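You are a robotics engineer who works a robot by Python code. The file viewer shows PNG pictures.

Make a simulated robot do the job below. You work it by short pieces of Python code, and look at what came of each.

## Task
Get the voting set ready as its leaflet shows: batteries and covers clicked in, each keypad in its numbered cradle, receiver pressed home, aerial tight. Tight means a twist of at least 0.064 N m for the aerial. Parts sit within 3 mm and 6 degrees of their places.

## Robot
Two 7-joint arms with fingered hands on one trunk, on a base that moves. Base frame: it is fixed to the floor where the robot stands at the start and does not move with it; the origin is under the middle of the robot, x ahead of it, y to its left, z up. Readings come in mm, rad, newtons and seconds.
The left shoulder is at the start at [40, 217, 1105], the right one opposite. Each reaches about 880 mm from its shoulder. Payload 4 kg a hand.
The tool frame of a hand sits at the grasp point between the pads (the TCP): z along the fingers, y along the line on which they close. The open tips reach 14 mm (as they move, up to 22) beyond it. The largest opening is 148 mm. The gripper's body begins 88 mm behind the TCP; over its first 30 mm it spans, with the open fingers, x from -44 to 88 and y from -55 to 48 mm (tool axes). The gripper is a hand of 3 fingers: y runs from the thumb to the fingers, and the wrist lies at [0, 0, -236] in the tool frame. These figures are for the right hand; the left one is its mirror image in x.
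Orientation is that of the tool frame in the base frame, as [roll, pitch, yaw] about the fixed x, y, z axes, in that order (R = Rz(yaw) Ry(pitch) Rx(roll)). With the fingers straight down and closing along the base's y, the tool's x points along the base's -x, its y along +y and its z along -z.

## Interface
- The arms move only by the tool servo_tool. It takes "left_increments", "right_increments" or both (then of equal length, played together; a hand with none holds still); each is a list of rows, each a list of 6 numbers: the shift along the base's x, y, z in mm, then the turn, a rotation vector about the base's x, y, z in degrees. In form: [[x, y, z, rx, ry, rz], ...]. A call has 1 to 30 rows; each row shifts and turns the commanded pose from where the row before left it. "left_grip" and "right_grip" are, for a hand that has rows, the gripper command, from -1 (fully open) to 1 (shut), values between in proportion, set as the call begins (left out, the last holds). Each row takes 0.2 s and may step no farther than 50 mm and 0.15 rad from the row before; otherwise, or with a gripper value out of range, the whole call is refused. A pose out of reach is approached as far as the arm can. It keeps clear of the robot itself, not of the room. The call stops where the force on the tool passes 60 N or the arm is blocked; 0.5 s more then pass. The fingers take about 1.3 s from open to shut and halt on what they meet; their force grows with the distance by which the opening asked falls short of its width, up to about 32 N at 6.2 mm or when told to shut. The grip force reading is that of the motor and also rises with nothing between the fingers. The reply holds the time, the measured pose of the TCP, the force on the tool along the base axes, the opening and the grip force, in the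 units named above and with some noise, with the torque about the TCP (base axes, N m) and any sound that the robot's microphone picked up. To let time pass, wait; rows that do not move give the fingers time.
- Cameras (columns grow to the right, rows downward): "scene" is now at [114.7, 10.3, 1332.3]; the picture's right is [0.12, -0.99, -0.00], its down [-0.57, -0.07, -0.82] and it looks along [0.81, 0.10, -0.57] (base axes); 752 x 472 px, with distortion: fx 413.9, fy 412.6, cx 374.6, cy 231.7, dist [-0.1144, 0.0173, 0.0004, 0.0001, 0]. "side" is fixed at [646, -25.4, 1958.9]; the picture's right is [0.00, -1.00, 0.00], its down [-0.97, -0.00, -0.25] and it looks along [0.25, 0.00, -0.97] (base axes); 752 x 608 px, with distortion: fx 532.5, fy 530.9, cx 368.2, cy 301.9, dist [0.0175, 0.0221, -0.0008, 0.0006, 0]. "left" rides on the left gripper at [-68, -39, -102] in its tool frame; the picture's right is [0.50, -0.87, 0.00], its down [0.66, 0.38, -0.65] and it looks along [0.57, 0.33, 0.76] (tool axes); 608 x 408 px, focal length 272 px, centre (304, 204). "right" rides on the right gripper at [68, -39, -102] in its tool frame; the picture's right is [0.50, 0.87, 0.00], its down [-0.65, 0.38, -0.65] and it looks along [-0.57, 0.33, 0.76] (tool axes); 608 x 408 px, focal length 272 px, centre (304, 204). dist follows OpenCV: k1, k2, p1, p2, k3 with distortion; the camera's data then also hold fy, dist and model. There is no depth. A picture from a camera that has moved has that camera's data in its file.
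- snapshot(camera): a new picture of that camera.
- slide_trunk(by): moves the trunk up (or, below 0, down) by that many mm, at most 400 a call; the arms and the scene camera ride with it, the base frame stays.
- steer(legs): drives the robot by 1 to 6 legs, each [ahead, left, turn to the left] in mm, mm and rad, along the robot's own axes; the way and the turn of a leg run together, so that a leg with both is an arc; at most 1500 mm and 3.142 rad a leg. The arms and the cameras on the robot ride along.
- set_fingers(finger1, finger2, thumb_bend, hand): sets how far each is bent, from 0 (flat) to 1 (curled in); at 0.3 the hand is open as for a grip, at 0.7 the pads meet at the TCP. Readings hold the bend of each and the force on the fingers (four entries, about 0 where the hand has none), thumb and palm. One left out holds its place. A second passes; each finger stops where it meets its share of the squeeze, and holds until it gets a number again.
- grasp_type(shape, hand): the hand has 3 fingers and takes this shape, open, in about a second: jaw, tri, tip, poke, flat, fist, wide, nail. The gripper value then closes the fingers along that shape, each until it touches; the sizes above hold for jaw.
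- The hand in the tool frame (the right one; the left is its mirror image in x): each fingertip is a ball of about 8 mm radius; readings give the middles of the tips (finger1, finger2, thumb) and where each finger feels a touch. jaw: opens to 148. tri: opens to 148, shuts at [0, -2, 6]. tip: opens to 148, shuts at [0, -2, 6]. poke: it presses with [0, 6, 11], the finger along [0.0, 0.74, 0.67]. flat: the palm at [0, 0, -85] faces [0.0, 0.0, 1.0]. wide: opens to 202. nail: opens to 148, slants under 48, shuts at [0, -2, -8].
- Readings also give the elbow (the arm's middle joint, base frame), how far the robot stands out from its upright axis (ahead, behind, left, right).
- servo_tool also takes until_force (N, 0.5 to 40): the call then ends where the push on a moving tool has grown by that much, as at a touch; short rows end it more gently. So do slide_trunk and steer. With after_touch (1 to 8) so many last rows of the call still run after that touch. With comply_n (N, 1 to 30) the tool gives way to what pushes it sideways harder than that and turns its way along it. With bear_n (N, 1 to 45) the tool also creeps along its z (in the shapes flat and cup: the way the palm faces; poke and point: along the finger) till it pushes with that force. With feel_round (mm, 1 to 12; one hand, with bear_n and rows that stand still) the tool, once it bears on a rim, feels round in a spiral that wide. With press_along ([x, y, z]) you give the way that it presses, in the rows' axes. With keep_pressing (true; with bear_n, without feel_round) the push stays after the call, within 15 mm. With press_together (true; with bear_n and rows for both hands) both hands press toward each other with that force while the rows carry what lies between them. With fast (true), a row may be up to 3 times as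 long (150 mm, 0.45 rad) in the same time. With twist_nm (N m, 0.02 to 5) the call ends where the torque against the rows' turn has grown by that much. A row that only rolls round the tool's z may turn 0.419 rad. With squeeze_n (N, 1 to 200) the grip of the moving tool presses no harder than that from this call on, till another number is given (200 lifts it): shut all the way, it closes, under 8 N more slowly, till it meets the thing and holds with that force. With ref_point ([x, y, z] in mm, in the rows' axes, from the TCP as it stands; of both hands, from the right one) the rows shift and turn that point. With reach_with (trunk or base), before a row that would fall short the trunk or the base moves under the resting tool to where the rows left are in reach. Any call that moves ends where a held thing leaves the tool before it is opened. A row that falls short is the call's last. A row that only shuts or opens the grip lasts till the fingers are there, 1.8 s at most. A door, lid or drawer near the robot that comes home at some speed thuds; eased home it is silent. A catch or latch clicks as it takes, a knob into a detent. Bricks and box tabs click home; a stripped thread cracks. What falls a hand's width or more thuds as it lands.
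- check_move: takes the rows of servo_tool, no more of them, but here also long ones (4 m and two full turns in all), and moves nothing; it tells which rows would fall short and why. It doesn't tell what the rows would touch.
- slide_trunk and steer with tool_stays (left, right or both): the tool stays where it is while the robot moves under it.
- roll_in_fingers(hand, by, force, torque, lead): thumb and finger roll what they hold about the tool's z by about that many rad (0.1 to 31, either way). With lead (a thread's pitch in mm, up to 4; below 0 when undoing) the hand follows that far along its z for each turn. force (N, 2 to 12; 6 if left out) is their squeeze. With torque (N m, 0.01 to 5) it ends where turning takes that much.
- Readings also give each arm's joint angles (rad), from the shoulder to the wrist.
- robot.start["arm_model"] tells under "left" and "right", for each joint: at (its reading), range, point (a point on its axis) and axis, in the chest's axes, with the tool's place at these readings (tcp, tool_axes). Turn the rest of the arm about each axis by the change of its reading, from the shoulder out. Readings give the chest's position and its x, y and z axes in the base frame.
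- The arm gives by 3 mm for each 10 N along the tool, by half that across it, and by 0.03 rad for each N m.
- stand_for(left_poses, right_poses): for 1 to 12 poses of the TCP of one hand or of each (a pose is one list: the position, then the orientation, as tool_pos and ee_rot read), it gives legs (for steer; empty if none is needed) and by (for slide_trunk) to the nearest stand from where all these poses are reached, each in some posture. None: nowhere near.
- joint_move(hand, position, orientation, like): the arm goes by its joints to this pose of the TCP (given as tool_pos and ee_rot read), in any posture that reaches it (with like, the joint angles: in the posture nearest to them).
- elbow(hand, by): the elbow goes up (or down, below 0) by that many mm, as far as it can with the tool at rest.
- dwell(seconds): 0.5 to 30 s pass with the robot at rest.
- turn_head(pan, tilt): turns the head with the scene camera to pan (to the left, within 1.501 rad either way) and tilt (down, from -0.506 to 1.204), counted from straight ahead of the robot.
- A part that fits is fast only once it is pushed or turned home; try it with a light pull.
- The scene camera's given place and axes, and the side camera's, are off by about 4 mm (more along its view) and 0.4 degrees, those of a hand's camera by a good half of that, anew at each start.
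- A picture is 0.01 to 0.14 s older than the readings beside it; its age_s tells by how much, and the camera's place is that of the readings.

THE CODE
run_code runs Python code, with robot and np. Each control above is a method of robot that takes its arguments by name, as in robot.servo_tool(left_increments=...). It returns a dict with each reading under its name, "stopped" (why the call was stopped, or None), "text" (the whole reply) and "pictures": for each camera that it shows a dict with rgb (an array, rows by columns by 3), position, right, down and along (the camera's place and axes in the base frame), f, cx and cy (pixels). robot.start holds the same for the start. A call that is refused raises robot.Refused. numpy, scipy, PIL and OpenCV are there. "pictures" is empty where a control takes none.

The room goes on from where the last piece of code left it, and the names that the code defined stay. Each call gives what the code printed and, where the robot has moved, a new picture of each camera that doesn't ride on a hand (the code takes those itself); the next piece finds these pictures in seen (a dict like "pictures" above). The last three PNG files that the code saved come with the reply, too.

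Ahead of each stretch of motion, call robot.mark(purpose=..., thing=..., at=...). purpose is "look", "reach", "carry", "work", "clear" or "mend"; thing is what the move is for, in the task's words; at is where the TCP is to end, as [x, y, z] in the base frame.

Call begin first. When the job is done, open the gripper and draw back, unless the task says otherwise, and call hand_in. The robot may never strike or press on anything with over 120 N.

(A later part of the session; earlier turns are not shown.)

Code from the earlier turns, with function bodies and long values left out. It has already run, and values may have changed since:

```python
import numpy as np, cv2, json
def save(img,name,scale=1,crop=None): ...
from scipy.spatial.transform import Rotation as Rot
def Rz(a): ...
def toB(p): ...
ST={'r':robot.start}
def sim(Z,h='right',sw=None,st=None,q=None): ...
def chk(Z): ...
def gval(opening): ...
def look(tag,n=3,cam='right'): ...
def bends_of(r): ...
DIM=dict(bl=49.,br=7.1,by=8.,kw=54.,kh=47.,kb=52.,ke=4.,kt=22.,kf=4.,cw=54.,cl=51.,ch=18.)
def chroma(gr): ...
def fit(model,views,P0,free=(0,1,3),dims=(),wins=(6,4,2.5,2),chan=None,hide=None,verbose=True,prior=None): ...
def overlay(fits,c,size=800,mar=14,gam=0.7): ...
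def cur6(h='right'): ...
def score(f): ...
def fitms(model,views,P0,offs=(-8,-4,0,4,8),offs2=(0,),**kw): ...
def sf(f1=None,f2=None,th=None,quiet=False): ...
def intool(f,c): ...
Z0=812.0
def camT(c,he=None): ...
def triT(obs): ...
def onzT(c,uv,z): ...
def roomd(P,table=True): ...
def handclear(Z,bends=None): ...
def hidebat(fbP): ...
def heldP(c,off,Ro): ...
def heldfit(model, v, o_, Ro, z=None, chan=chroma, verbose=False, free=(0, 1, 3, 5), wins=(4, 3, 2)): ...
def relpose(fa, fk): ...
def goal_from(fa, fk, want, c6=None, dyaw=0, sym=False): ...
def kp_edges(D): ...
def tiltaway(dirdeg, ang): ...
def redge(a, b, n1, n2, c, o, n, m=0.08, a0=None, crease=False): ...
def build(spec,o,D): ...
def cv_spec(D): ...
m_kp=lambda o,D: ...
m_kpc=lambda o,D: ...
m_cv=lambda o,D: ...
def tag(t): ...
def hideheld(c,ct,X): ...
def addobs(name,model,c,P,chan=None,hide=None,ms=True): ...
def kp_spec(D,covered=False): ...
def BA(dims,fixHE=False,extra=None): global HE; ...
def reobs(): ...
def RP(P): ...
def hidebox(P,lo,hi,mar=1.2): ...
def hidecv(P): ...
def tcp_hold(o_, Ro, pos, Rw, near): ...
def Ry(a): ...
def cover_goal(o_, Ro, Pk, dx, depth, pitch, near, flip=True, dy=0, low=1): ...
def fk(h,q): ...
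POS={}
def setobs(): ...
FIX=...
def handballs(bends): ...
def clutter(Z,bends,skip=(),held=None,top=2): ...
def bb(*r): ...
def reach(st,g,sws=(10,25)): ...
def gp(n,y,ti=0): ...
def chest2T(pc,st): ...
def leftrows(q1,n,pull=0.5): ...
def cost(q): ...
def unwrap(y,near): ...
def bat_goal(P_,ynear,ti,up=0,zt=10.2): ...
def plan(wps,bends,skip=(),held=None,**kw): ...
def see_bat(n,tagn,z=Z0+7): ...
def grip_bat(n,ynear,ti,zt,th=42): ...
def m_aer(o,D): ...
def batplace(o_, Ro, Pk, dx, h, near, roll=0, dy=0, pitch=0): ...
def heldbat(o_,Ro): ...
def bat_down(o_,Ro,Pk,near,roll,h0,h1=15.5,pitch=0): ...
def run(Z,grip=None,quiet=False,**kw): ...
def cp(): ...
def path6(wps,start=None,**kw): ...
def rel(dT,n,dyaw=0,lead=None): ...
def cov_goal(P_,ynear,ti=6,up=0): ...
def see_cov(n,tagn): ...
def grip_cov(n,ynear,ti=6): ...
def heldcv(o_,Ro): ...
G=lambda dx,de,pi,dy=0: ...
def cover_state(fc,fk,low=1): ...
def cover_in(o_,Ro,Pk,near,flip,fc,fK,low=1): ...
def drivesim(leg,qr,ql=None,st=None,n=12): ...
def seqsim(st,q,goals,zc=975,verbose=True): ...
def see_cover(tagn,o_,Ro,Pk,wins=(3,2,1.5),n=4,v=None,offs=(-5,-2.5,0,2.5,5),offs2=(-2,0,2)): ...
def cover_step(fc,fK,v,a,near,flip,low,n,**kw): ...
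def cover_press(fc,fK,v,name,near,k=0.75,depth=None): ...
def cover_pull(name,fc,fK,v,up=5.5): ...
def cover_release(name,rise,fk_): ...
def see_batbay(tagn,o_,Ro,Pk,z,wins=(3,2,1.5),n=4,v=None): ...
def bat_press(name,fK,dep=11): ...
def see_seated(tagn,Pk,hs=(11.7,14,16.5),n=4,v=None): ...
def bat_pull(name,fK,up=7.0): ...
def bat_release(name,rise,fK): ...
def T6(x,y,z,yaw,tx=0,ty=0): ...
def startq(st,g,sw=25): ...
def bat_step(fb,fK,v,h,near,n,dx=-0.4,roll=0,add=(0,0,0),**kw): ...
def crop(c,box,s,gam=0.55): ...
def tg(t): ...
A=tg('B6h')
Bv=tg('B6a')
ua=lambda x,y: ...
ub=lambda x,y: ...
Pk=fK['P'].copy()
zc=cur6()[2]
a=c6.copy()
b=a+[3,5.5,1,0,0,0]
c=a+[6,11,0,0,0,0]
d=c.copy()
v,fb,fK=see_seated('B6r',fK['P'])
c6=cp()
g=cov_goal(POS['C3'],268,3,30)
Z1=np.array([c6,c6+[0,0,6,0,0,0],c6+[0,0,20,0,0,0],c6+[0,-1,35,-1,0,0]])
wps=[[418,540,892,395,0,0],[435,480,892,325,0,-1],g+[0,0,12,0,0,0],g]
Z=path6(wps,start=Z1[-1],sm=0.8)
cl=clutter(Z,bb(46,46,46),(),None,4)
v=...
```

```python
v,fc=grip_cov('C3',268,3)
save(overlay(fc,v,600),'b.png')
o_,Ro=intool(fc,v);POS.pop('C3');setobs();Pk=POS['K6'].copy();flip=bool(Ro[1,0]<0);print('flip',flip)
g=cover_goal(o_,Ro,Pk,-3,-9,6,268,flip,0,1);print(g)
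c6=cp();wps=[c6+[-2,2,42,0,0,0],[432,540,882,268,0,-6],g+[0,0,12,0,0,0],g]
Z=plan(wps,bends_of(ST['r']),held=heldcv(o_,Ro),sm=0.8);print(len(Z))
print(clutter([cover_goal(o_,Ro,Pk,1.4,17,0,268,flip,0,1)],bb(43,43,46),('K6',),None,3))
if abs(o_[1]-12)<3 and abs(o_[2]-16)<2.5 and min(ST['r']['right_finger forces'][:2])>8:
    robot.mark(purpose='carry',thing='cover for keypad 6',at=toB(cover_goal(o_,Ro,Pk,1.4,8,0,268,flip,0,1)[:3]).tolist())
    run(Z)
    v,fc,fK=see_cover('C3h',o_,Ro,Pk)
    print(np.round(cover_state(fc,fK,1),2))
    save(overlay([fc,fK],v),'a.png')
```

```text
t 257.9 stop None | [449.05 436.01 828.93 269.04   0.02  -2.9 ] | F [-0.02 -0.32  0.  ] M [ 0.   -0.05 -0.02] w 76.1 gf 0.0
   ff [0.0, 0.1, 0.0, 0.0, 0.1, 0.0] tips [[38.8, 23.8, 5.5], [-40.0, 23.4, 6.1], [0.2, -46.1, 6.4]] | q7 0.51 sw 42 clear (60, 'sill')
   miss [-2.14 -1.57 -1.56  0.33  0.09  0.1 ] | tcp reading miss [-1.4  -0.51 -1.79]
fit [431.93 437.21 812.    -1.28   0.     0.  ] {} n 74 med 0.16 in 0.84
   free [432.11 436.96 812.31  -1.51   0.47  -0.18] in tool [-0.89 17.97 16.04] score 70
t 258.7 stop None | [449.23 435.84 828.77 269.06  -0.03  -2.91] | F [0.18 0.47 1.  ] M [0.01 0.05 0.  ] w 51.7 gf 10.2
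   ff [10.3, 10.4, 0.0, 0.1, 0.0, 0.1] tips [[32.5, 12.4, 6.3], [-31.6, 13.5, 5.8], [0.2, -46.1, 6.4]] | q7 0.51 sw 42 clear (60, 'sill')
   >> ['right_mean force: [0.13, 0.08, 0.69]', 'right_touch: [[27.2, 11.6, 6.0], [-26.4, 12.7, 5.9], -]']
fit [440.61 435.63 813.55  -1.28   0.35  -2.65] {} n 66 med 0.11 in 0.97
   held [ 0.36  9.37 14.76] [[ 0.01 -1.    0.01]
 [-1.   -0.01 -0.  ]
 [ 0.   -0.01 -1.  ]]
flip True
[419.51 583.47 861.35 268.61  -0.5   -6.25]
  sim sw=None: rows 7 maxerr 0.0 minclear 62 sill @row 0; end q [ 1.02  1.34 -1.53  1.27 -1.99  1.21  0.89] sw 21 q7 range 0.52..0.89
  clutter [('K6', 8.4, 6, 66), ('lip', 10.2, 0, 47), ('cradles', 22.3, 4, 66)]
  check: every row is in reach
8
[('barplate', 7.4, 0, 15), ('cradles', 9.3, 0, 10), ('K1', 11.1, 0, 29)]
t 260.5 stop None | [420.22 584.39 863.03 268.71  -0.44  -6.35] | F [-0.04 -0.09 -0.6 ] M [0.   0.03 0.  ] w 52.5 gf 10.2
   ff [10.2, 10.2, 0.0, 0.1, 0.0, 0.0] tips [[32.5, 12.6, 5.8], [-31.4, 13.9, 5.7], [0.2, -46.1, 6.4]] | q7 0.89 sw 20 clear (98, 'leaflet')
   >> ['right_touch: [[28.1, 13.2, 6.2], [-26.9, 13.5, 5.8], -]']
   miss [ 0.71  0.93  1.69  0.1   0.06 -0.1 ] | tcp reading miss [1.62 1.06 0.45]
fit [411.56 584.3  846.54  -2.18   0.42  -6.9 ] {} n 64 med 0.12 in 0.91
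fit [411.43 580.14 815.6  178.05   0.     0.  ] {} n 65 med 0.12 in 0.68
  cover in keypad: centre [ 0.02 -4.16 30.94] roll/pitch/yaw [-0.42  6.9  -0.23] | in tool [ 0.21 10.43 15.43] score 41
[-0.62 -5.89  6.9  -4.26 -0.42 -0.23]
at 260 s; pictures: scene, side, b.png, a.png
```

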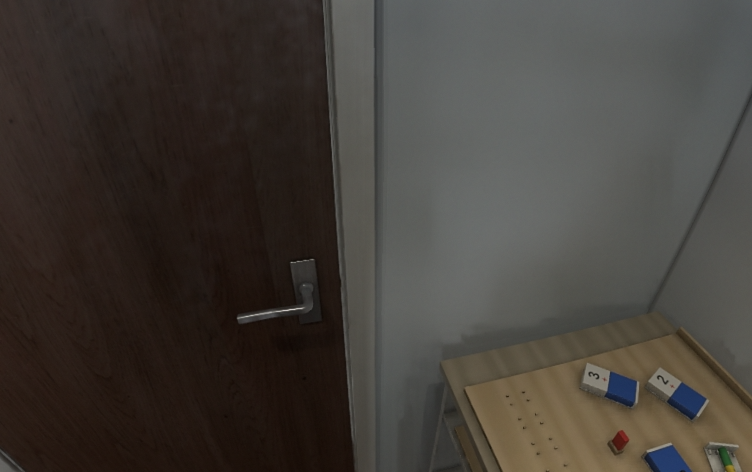

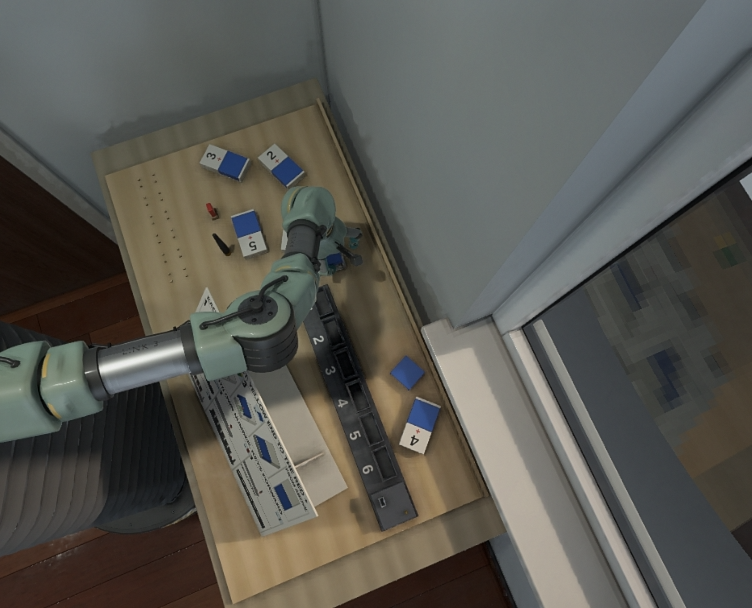

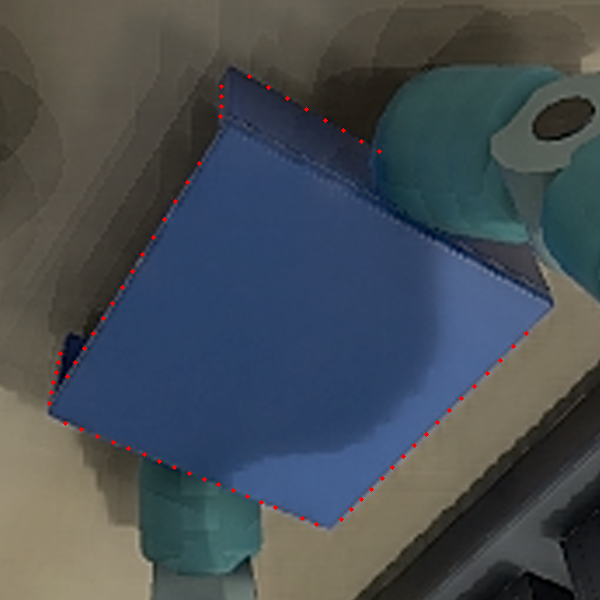

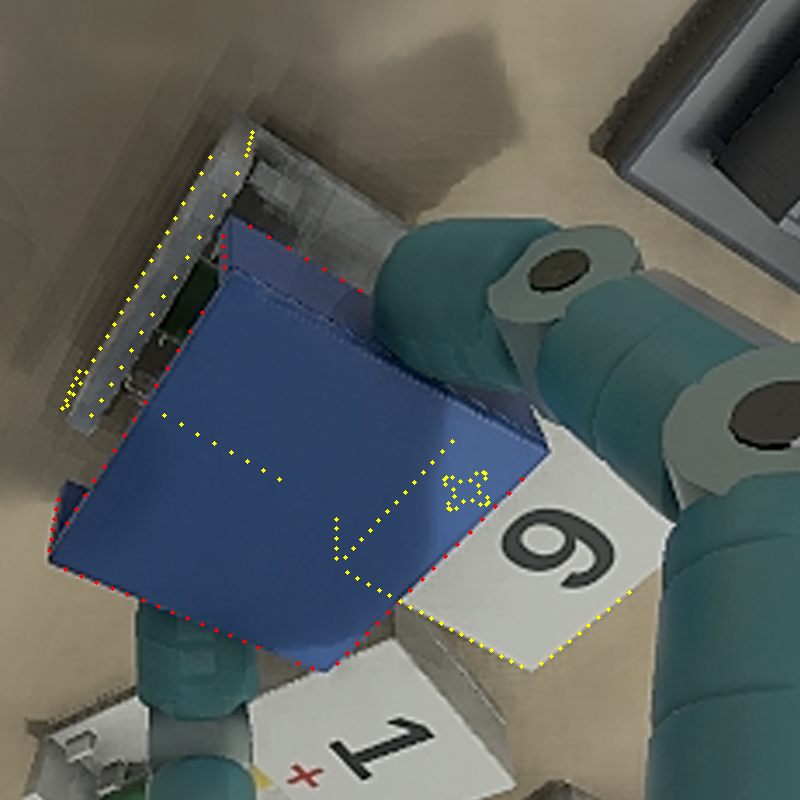

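```python
def fitkp(v,Pk,hide,model=None,offs=(-5,-2.5,0,2.5,5),offs2=(-3,-1.5,0,1.5,3)):
    model=model or m_kp;res=[];a=np.radians(Pk[3])
    for d in offs:
        for e in offs2:
            P=np.array(Pk,float);P[2]=Z0+0.8;P[4:]=0;P[:2]+=d*np.array([np.cos(a),np.sin(a)])+e*np.array([-np.sin(a),np.cos(a)])
            f=fit(model,[v],P,free=(0,1,3),hide=hide,wins=(3,2),verbose=False);f=fit(model,[v],f['P'],free=(0,1,2,3),hide=hide,wins=(1.5,1.5),verbose=False)
            res.append((score(f)-8*max(0,abs(f['P'][2]-Z0-0.7)-1.3),f))
    res.sort(key=lambda t:-t[0]);print('  kp',[(round(s),np.round(f['P'][:4],1).tolist()) for s,f in res[:1]+[x for x in res if np.linalg.norm(x[1]['P'][:3]-res[0][1]['P'][:3])>1][:2]]);return res[0][1]
def see_cover(tagn,o_,Ro,Pk,n=4,v=None,**kw):
    v=v or look(tagn,n);fc=fit(m_cv,[v],heldP(v,o_,Ro),free=(0,1,2,3,4,5),chan=chroma,wins=(4,3,2))
    fk=fitkp(v,Pk,hidecv(fc['P']),**kw)
    Rk=RP(fk['P']);Rc=Rk.T@RP(fc['P']);d=Rk.T@(fc['P'][:3]-fk['P'][:3])
    if Rc[0,0]<0:Rc=Rc@Rz(np.pi)
    e=Rot.from_matrix(Rc).as_euler('xyz',degrees=True)
    print('  cover in keypad: centre',d,'roll/pitch/yaw',e,'| in tool',intool(fc,v)[0],'score',round(score(fk)))
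    return v,fc,fk
v,fc,fK=see_cover('C3h',o_,Ro,Pk,v=v)
print(np.round(cover_state(fc,fK,1),2))
save(overlay([fc,fK],v),'a.png')
```

```text
fit [411.56 584.3  846.54  -2.18   0.42  -6.9 ] {} n 64 med 0.12 in 0.91
  kp [(47, [410.1, 581.4, 813.9, 178.1]), (39, [410.0, 582.8, 813.8, 177.7]), (38, [415.6, 582.6, 812.3, 178.4])]
  cover in keypad: centre [-1.38 -2.9  32.66] roll/pitch/yaw [-0.42  6.9  -0.31] | in tool [ 0.21 10.43 15.43] score 47
[-2.01 -7.62  6.9  -3.04 -0.42 -0.31]
at 260 s; pictures: a.png
```

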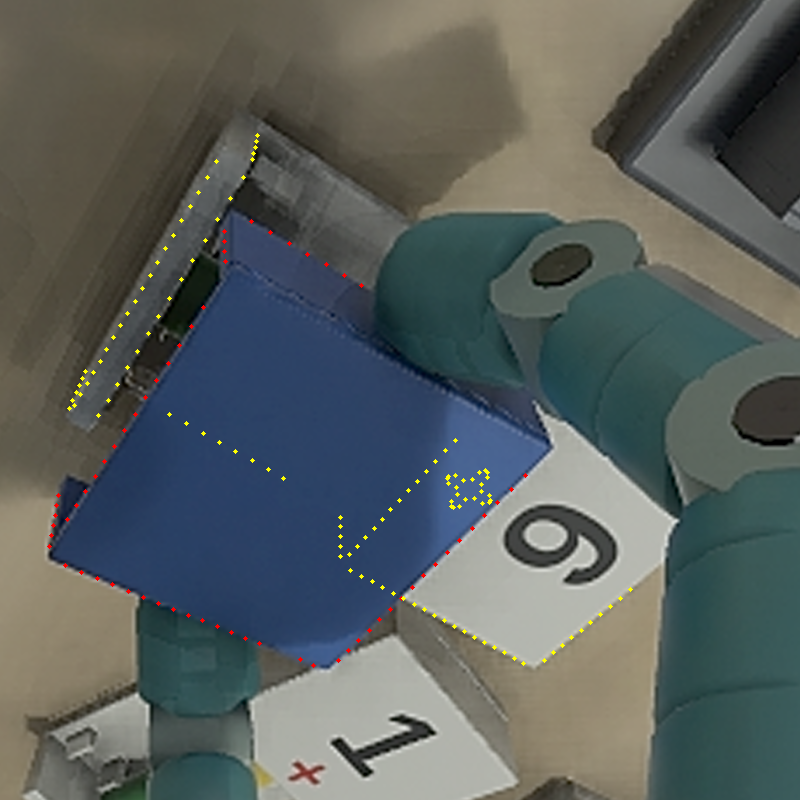

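```python
o_,Ro=intool(fc,v);Pk=fK['P'].copy();Pk[2]=Z0
cover_step(fc,fK,v,(-3.3,1.5,6),268,flip,1,4,until_force=4)
v,fc,fK=see_cover('C3d',o_,Ro,Pk)
print(np.round(cover_state(fc,fK,1),2))
save(overlay([fc,fK],v),'a.png')
```

```text
t 261.8 stop None | [422.19 581.64 850.86 268.77  -0.99  -5.53] | F [0.5  0.45 0.2 ] M [ 0.01 -0.01  0.02] w 52.5 gf 10.1
   ff [10.2, 10.2, 0.0, 0.1, 0.0, 0.0] tips [[32.5, 12.6, 5.8], [-31.4, 13.9, 5.7], [0.2, -46.1, 6.4]] | q7 0.85 sw 21 clear (93, 'leaflet')
   >> ['right_touch: [[26.9, 12.8, 5.5], [-26.9, 14.3, 5.6], -]']
   miss [ 0.47  0.04 -2.52 -0.23 -0.2  -0.09] | tcp reading miss [ 0.56  0.65 -1.98]
fit [413.34 581.3  834.6   -2.01  -0.43  -6.15] {} n 64 med 0.1 in 0.94
  kp [(64, [410.0, 582.3, 812.4, 178.2]), (40, [414.3, 582.6, 811.5, 178.0]), (40, [414.3, 582.6, 811.5, 178.0])]
  cover in keypad: centre [-3.39  0.9  22.23] roll/pitch/yaw [ 0.43  6.15 -0.21] | in tool [ 0.29 10.37 15.34] score 64
[-3.99  2.49  6.15  0.81  0.43 -0.21]
at 262 s; pictures: scene, side, a.png
```

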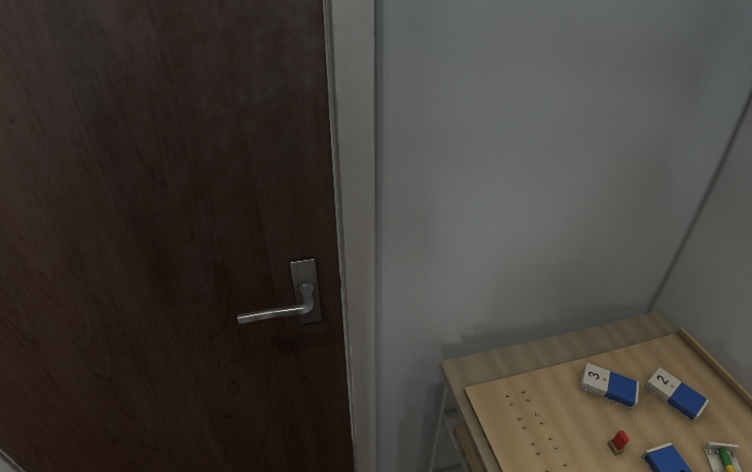

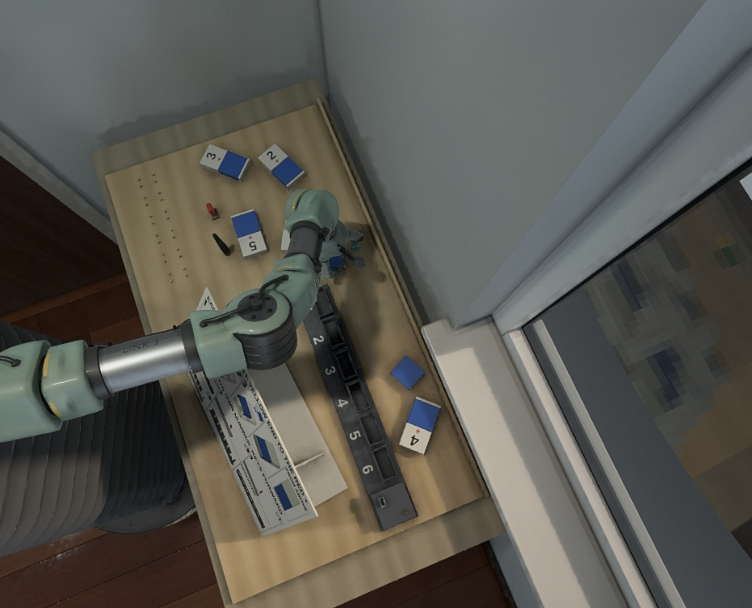

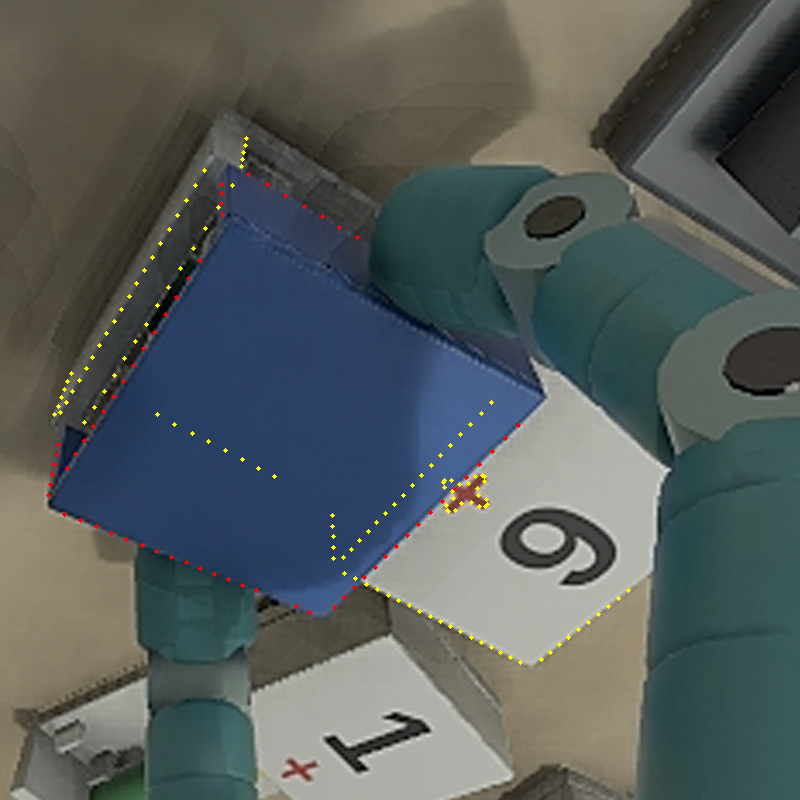

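```python
def cover_in(o_,Ro,Pk,near,flip,fc,fK,low=1):
    s=cover_state(fc,fK,low);print('state',np.round(s,2))
    G=lambda dx,de,pi,dy=0:cover_goal(o_,Ro,Pk,dx,de,pi,near,flip,dy,low)
    Z=[G(*s[:4])]+[G(*a) for a in[(min(s[0]*0.6,-0.3),2.6,6),(0.3,3,6),(1,3,5.5),(1.3,3,3.5),(1.6,3.2,1.5),(1.6,4.5,0),(1.4,6.5,0),(1.4,8,0)]]
    return run(np.array(Z),until_force=4)
o_,Ro=intool(fc,v);Pk=fK['P'].copy();Pk[2]=Z0
r=cover_in(o_,Ro,Pk,268,flip,fc,fK,1)
v,fc,fK=see_cover('C3i',o_,Ro,Pk,offs=(-3,0,3),offs2=(-1.5,0,1.5))
s=cover_state(fc,fK,1);print(np.round(s,2));save(overlay([fc,fK],v),'b.png')
if not r['stopped'] and s[1]>5 and abs(s[2])<2 and abs(s[3])<1.8:
    o_,Ro=intool(fc,v);Pk=fK['P'].copy();Pk[2]=Z0
    r=cover_press(fc,fK,v,'6',268)
    v,fc,fK=see_cover('C3p',o_,Ro,Pk,offs=(-2,0,2),offs2=(-1.5,0,1.5))
    save(overlay([fc,fK],v),'a.png')
```

```text
state [-3.99  2.49  6.15  0.81  0.43 -0.21]
t 264.0 stop None | [416.07 583.35 842.81 268.85  -0.63   1.11] | F [-0.02 -0.32 -0.2 ] M [ 0.01 -0.04 -0.01] w 52.5 gf 10.3
   ff [10.3, 10.4, 0.0, 0.1, 0.0, 0.0] tips [[32.5, 12.6, 5.8], [-31.4, 13.9, 5.7], [0.2, -46.1, 6.4]] | q7 0.66 sw 21 clear (86, 'leaflet')
   >> ['right_touch: [[26.9, 12.9, 6.3], [-26.9, 14.0, 6.0], -]']
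   miss [-2.59  0.78  1.58 -0.17 -0.28  0.51] | tcp reading miss [-1.82 -1.29  0.27]
fit [405.21 583.33 827.35  -2.46   0.53   0.32] {} n 64 med 0.11 in 0.89
  kp [(52, [405.3, 583.1, 813.0, 178.0]), (41, [409.6, 583.3, 812.6, 178.0]), (41, [409.6, 583.3, 812.6, 178.0])]
  cover in keypad: centre [ 0.1  -0.19 14.39] roll/pitch/yaw [-0.53 -0.32 -0.44] | in tool [ 0.06 10.56 15.66] score 52
[-0.35  7.47 -0.32 -0.38 -0.53 -0.44]
t 266.7 stop None | [416.89 582.02 831.54 268.66  -0.41   1.09] | F [ 0.59 -0.13 11.7 ] M [0.05 0.15 0.01] w 52.3 gf 12.2
   ff [11.8, 11.7, 0.1, 0.1, 0.0, 0.0] tips [[32.5, 12.6, 5.8], [-32.9, 13.3, 6.0], [0.2, -46.1, 6.4]] | q7 0.64 sw 22 clear (78, 'leaflet')
   >> ['right_touch: [[26.8, 13.4, 5.9], [-27.0, 13.1, 6.2], -]', 'heard: snap']
   miss [ 0.83 -1.19  5.63 -0.19  0.22 -0.02] | tcp reading miss [ 2.13 -0.96  5.38]
fit [406.29 581.44 818.28  -1.86   0.42   0.55] {} n 62 med 0.12 in 0.92
  kp [(73, [406.4, 581.9, 813.1, 178.1]), (25, [401.5, 582.5, 812.7, 178.2]), (25, [401.3, 582.7, 812.5, 178.2])]
  cover in keypad: centre [0.14 0.5  5.15] roll/pitch/yaw [-0.42 -0.55  0.03] | in tool [ 0.73 10.34 13.47] score 73
at 267 s; pictures: scene, side, b.png, a.png
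```

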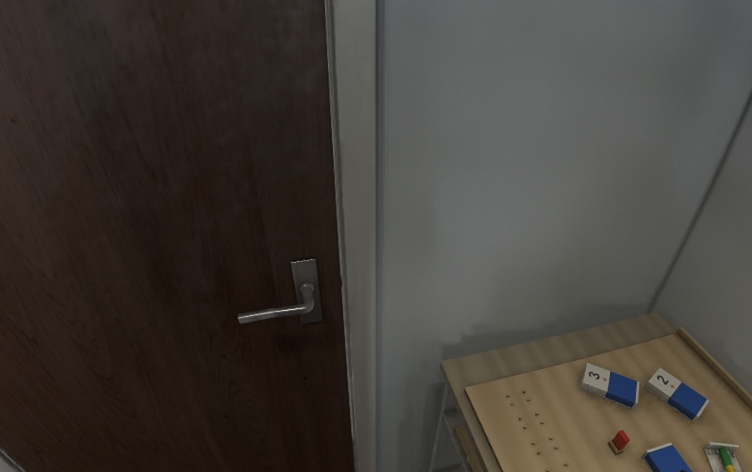

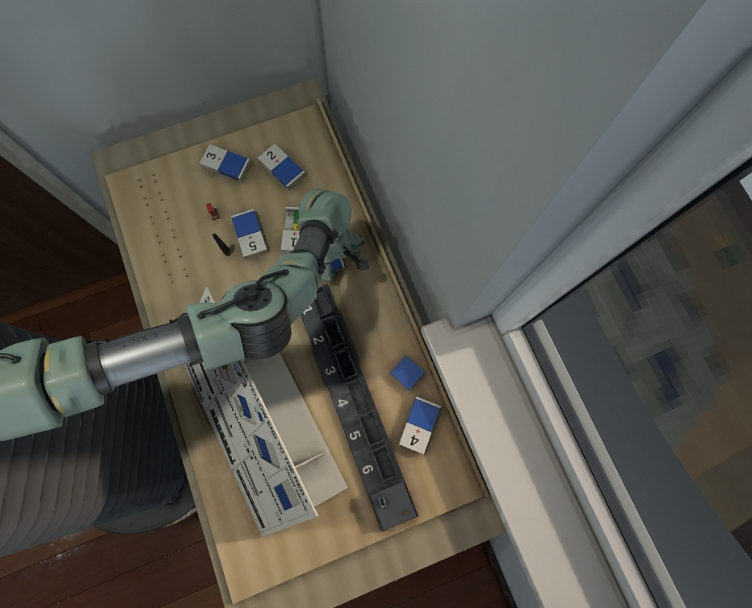

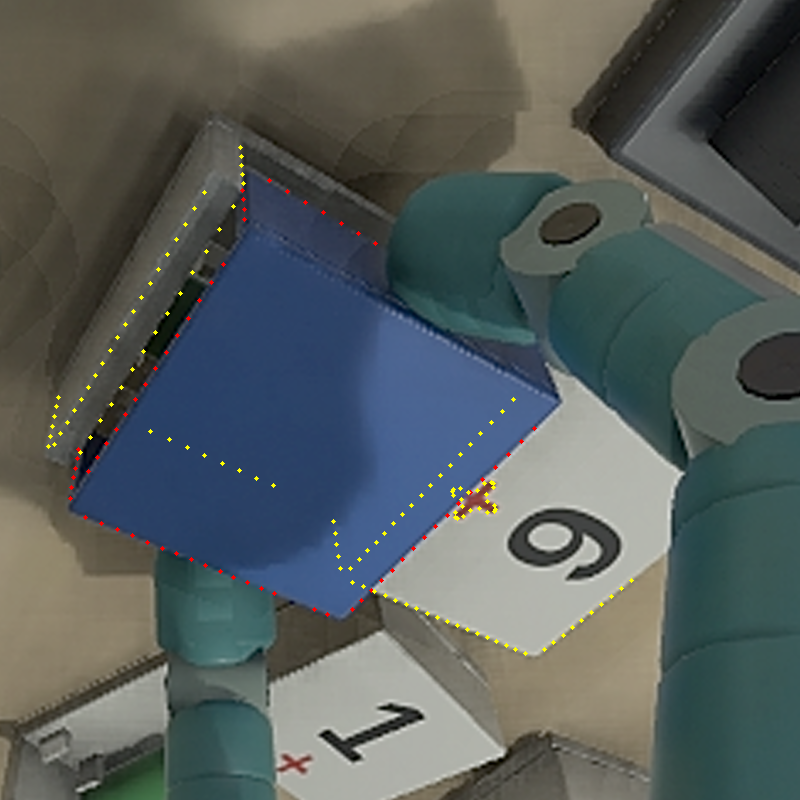

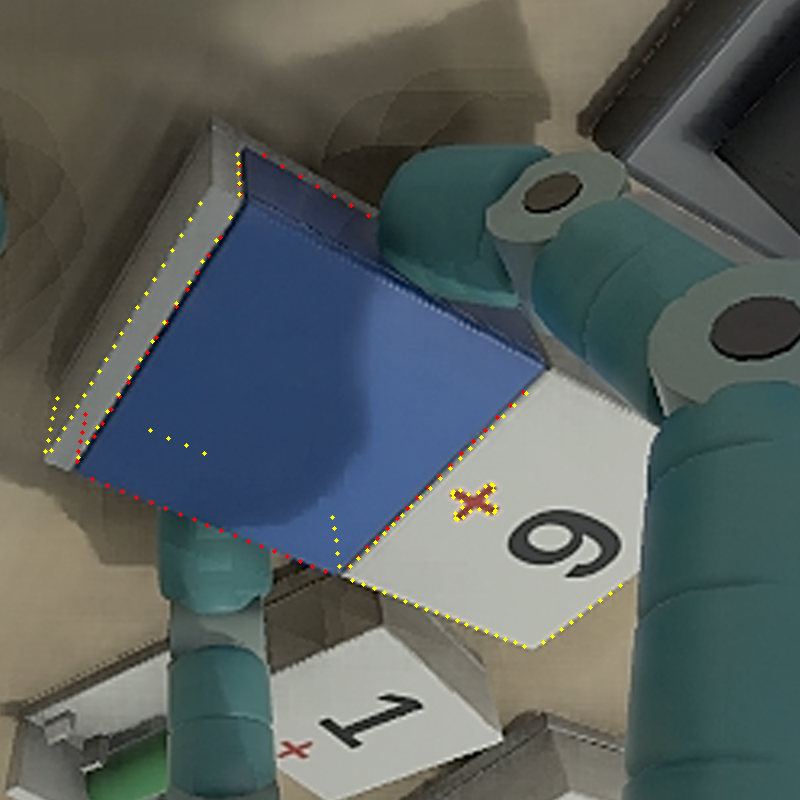

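```python
d,rise,fk_=cover_pull('6',fc,fK,v,6.5)
if abs(d[2]-4.8)<1.2 and rise>1.5:cover_release('6',rise,fk_)
c6=cp();g=cov_goal(POS['C2'],116,0,30);print(g)
Z1=np.array([c6,c6+[0,0,6,0,0,0],c6+[0,0,20,0,0,0],c6+[1,-1,35,-1,0,0]])
wps=[[432,490,895,220,0,0],[448,360,895,160,0,0],g+[0,0,14,0,0,0],g]
Z=path6(wps,start=Z1[-1],sm=0.8);sim(np.vstack([Z1,Z[1:]]));cl=clutter(Z,bb(46,46,46),(),None,4);print(len(Z),cl,clutter([cov_goal(POS['C2'],116,0)],bb(46,46,46),('C2',),None,4));chk(np.vstack([Z1,Z[1:],cov_goal(POS['C2'],116,0)[None]]))
```

```text
fit [404.93 581.68 818.29 178.07   0.85   2.67] {} n 100 med 0.12 in 0.98
  cover in keypad [0.1  0.26 5.04] keypad rose 5.2 tcp rose 6.5
fit [406.56 582.72 812.73 177.68   0.     0.  ] {} n 113 med 0.18 in 0.96
t 269.7 stop None | [418.47 583.02 832.54 268.73  -0.84   1.1 ] | F [-0.2  -0.24 -0.3 ] M [-0.02  0.02  0.04] w 62.6 gf 0.0
   ff [0.1, 0.0, 0.0, 0.1, 0.0, 0.0] tips [[39.0, 22.3, 5.9], [-38.4, 20.9, 5.9], [0.2, -46.1, 6.4]] | q7 0.65 sw 22 clear (79, 'leaflet')
   >> ['right_mean force: [0.09, 0.13, 0.05]']
[460.34 274.61 859.5  116.24   0.     0.  ]
  sim sw=None: rows 24 maxerr 0.0 minclear 66 sill @row 23; end q [ 0.75  1.63 -1.93  0.92 -0.82  0.91  2.51] sw 66 q7 range 0.64..2.52
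22 [('cradles', 14.5, 2, 17), ('sill', 15.5, 21, 27), ('lip', 16.6, 21, 35), ('C2', 18.1, 21, 17)] [('lip', 7.2, 0, 29), ('sill', 13.2, 0, 23), ('K4', 19.9, 0, 35), ('barplate', 20.3, 0, 50)]
  check: every row is in reach
right fingertips at the last pose, as now bent (base frame): [[810.0, -78.0, 823.0], [758.0, -134.0, 823.0], [734.0, -61.0, 823.0]]
at 270 s; pictures: scene, side, a.png
```

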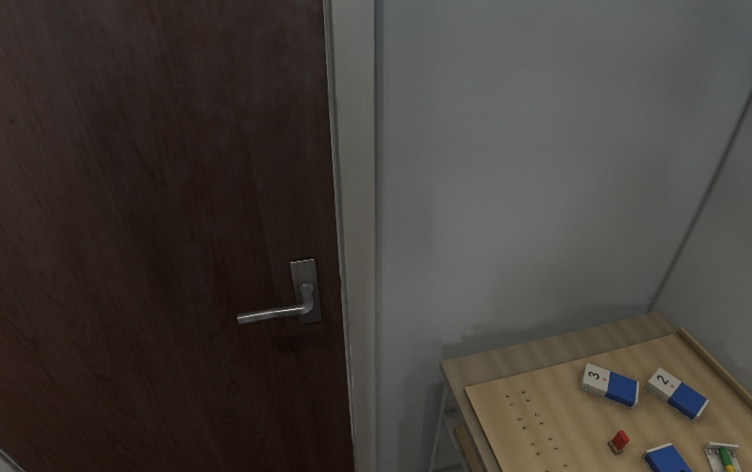

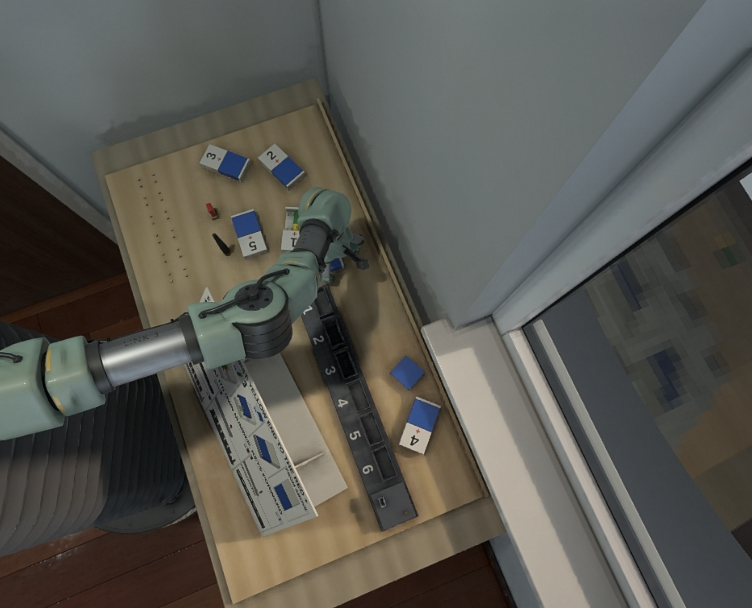

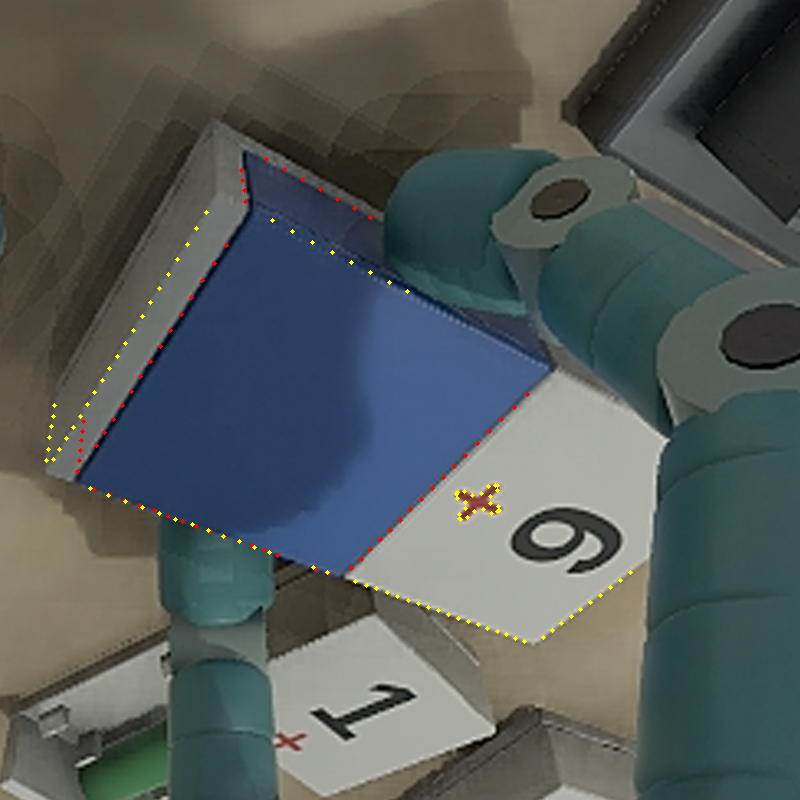

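```python
run(Z1,quiet=True)
robot.mark(purpose='reach',thing='cover for keypad 1',at=toB(cov_goal(POS['C2'],116,0)[:3]).tolist())
run(path6(wps,sm=0.8),grip=gval(77),squeeze_n=32)
v=look('C2a',4);P_=POS['C2'].copy();f=fitms(m_cv,[v],P_,offs=(-6,-3,0,3),offs2=(-6,-3,0,3,6),wins=(4,3,2),chan=chroma);POS['C2']=f['P'].copy();print(score(f),intool(f,v)[0])
save(overlay(f,v,600),'a.png');save(v['rgb'],'b.png',1.5)
```

```text
t 275.3 stop None | [459.66 274.64 860.58 116.18  -0.15   0.47] | F [-0.23  0.52 -0.4 ] M [-0.    0.04  0.01] w 76.3 gf 0.1
   ff [0.0, 0.1, 0.1, 0.0, 0.0, 0.0] tips [[39.8, 22.6, 6.2], [-39.2, 23.4, 6.0], [0.2, -46.1, 6.4]] | q7 2.50 sw 65 clear (68, 'sill')
   miss [-0.68  0.03  1.08 -0.06 -0.15  0.47] | tcp reading miss [ 1.7  -1.76  1.  ]
fit [475.78 284.75 812.    26.27   0.     0.  ] {} n 68 med 0.22 in 0.76
51.913498 [ 1.9  19.35 48.42]
at 275 s; pictures: scene, side, a.png, b.png
```

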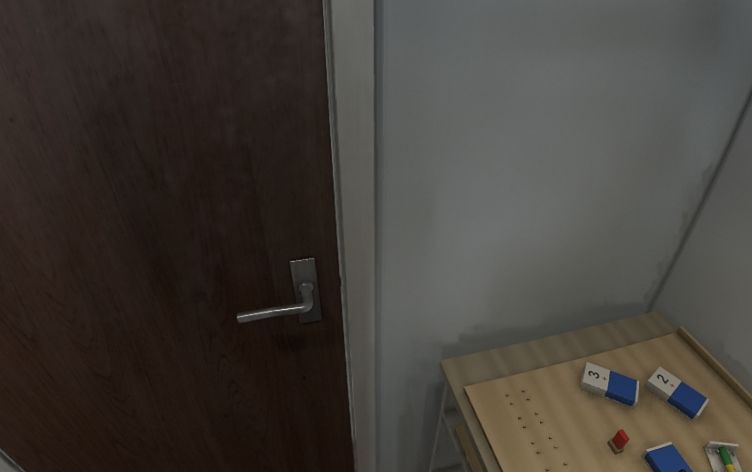

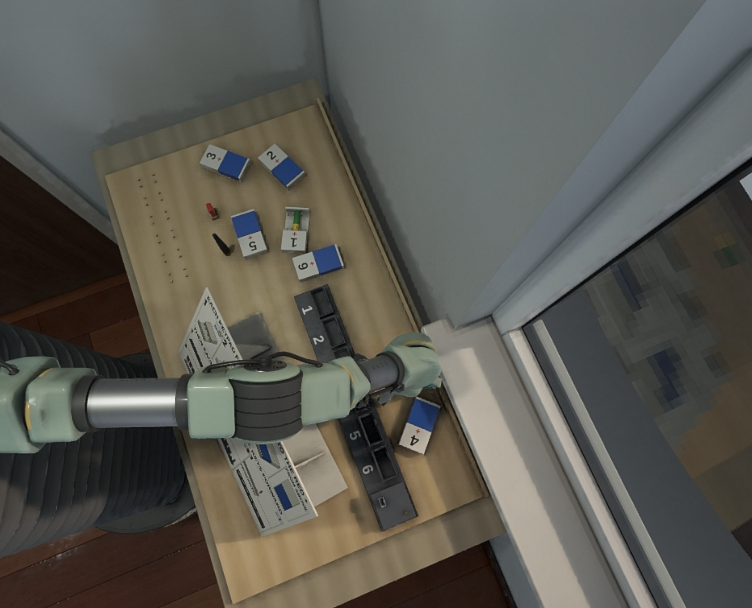

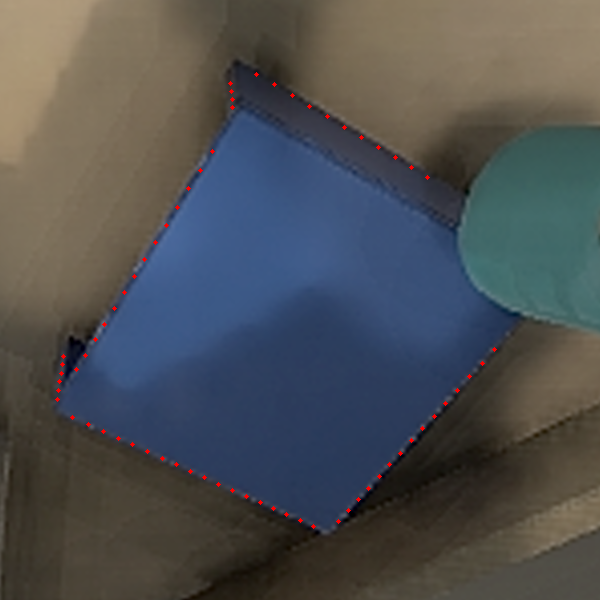

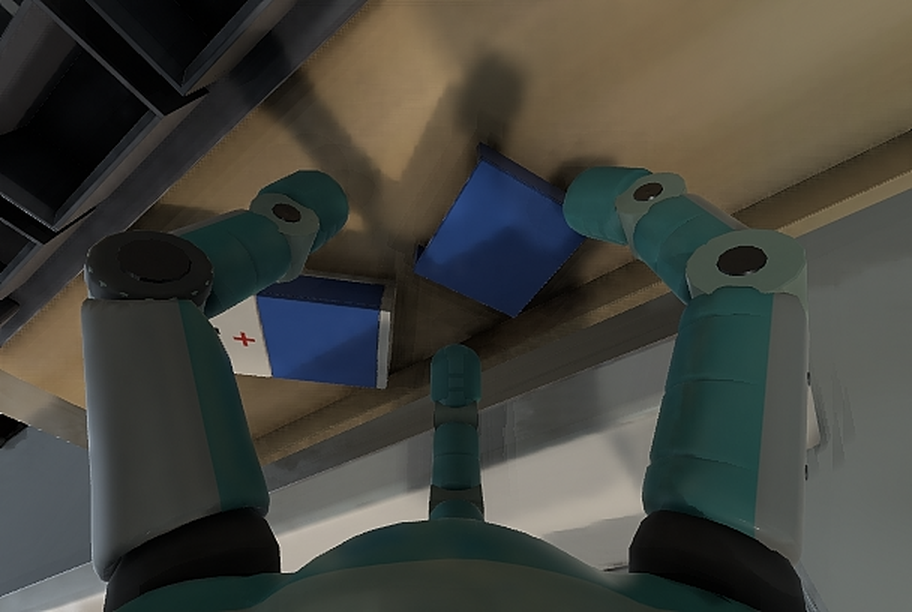

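```python
f2=fit(m_cv,[v],f['P'],free=(0,1,2,3),chan=chroma,wins=(2,2));POS['C2']=f2['P'].copy();POS['C2'][:2]+=[0.8,-0.6];POS['C2'][2]=Z0
v,fc=grip_cov('C2',116,0.5)
save(overlay(fc,v,600),'b.png')
```

```text
fit [474.92 285.19 813.23  26.27   0.     0.  ] {} n 68 med 0.13 in 0.93
t 276.4 stop None | [460.14 273.66 830.86 116.21  -0.13   0.47] | F [-0.08  0.89 -0.4 ] M [-0.02  0.02  0.01] w 76.3 gf 0.2
   ff [0.1, 0.1, 0.0, 0.1, 0.1, 0.0] tips [[39.8, 22.6, 6.2], [-39.2, 23.4, 6.0], [0.2, -46.1, 6.4]] | q7 2.41 sw 73 clear (45, 'sill')
   miss [ 1.41 -2.54  1.2  -0.06  0.09  0.02] | tcp reading miss [ 2.34 -3.4   0.13]
fit [476.85 283.4  812.    26.67   0.     0.  ] {} n 68 med 0.33 in 0.74
   free [475.95 284.12 813.13  26.5   -0.5    0.03] in tool [ 1.32 19.45 18.7 ] score 50
t 277.4 stop None | [459.87 273.29 831.14 116.2   -0.16   0.43] | F [-0.65  0.26  0.8 ] M [-0.02 -0.01 -0.04] w 52.2 gf 11.0
   ff [10.9, 10.8, 0.0, 0.0, 0.1, 0.1] tips [[32.0, 13.1, 7.4], [-31.6, 13.0, 7.5], [0.2, -46.1, 6.4]] | q7 2.41 sw 73 clear (46, 'sill')
   >> ['right_mean force: [0.2, 0.17, 0.55]', 'right_touch: [[26.9, 12.9, 6.5], [-27.1, 12.6, 7.5], -]']
fit [469.7  278.78 814.08  27.48   0.03   1.81] {} n 63 med 0.11 in 0.89
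   held [ 0.57 11.38 16.97] [[ 0.02  1.    0.  ]
 [ 1.   -0.02  0.02]
 [ 0.02  0.   -1.  ]]
at 277 s; pictures: scene, side, b.png
```

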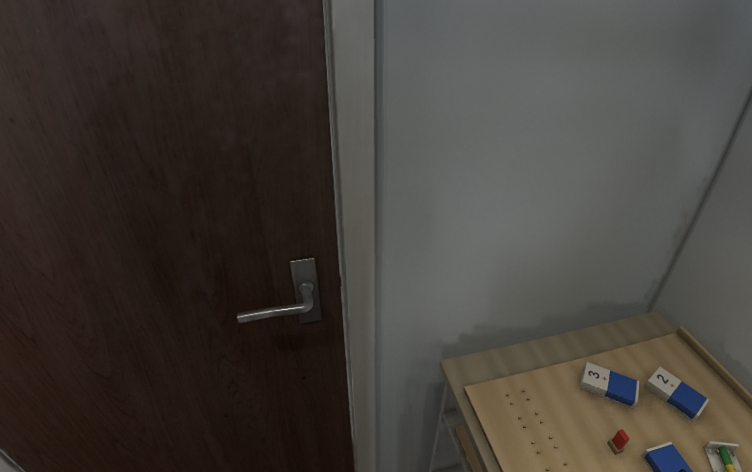

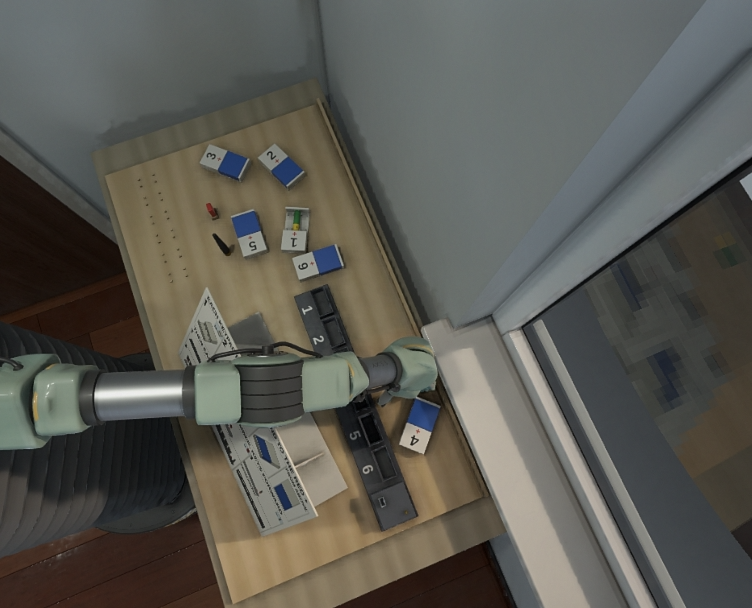

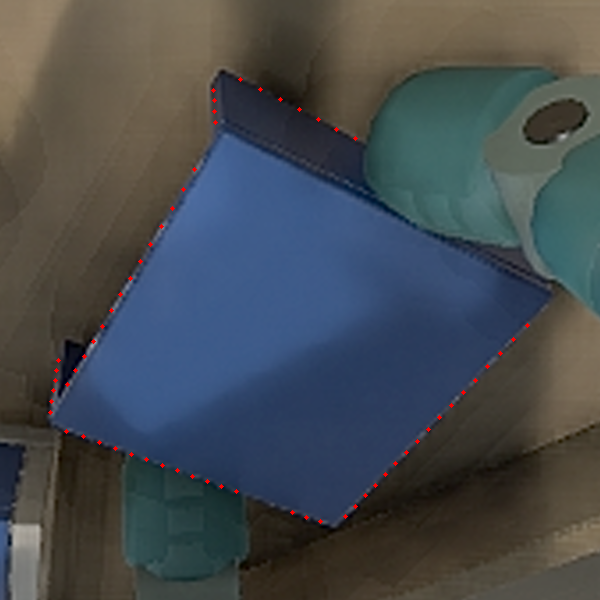

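```python
o_,Ro=intool(fc,v);POS.pop('C2');setobs();Pk=POS['K1'].copy();flip=bool(Ro[1,0]<0);print('flip',flip)
g=cover_goal(o_,Ro,Pk,-3,-9,6,335,flip,0,1);print(g)
c6=cp();wps=[c6+[-5,3,44,4,0,0],[432,400,900,180,0,0],[405,590,900,275,3,-1],g+[0,0,16,0,0,0],g]
Z=plan(wps,bends_of(ST['r']),held=heldcv(o_,Ro),sm=0.8);print(len(Z))
print(clutter([cover_goal(o_,Ro,Pk,1.4,17,0,335,flip,0,1)],bb(43,43,46),('K1',),None,3))
cl=clutter(Z[2:],bends_of(ST['r']),(),heldcv(o_,Ro),3);print(cl)
if cl[0][1]>6:
    robot.mark(purpose='carry',thing='cover for keypad 1',at=toB(cover_goal(o_,Ro,Pk,1.4,8,0,335,flip,0,1)[:3]).tolist())
    run(Z)
    v,fc,fK=see_cover('C2h',o_,Ro,Pk)
    print(np.round(cover_state(fc,fK,1),2))
    save(overlay([fc,fK],v),'a.png')
```

```text
flip False
[377.2  707.58 863.48 333.92   4.21  -1.97]
  sim sw=None: rows 30 maxerr 0.0 minclear 47 sill @row 0; end q [ 1.08  1.11 -1.45  1.13 -2.01  1.32 -0.24] sw 10 q7 range -0.24..2.50
  clutter [('K1', 8.4, 29, 82), ('lip', 14.3, 0, 28), ('sill', 16.0, 0, 23)]
  check: every row is in reach
31
[('K5', 26.9, 0, 29), ('K2', 27.9, 0, 47), ('K6', 44.3, 0, 11)]
[('K1', 8.4, 28, 82), ('sill', 21.4, 0, 26), ('lip', 22.2, 0, 78)]
t 283.8 stop None | [377.07 706.29 863.82 333.82   4.62  -1.79] | F [-0.09  0.04  0.5 ] M [0.04 0.02 0.  ] w 52.4 gf 10.6
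   ff [10.8, 10.7, 0.0, 0.0, 0.0, 0.0] tips [[32.0, 13.1, 7.4], [-31.6, 13.0, 7.5], [0.2, -46.1, 6.4]] | q7 -0.24 sw 9 clear (75, 'leaflet')
   >> ['right_touch: [[27.0, 12.8, 6.9], [-26.7, 12.8, 6.7], -]']
   miss [-0.14 -1.28  0.34 -0.1   0.4   0.18] | tcp reading miss [ 1.04 -0.83  0.22]
fit [ 373.09  697.45  845.59 -115.03   -0.14    8.24] {} n 62 med 0.07 in 0.95
  kp [(48, [372.7, 696.4, 813.1, 245.2]), (38, [373.7, 697.5, 814.7, 245.9]), (38, [371.3, 697.5, 813.2, 247.0])]
  cover in keypad: centre [-1.1  -0.12 32.45] roll/pitch/yaw [-0.14  8.24 -0.18] | in tool [ 0.47 11.22 17.33] score 48
[-1.81 -6.82  8.24 -0.2  -0.14 -0.18]
at 284 s; pictures: scene, side, a.png
```

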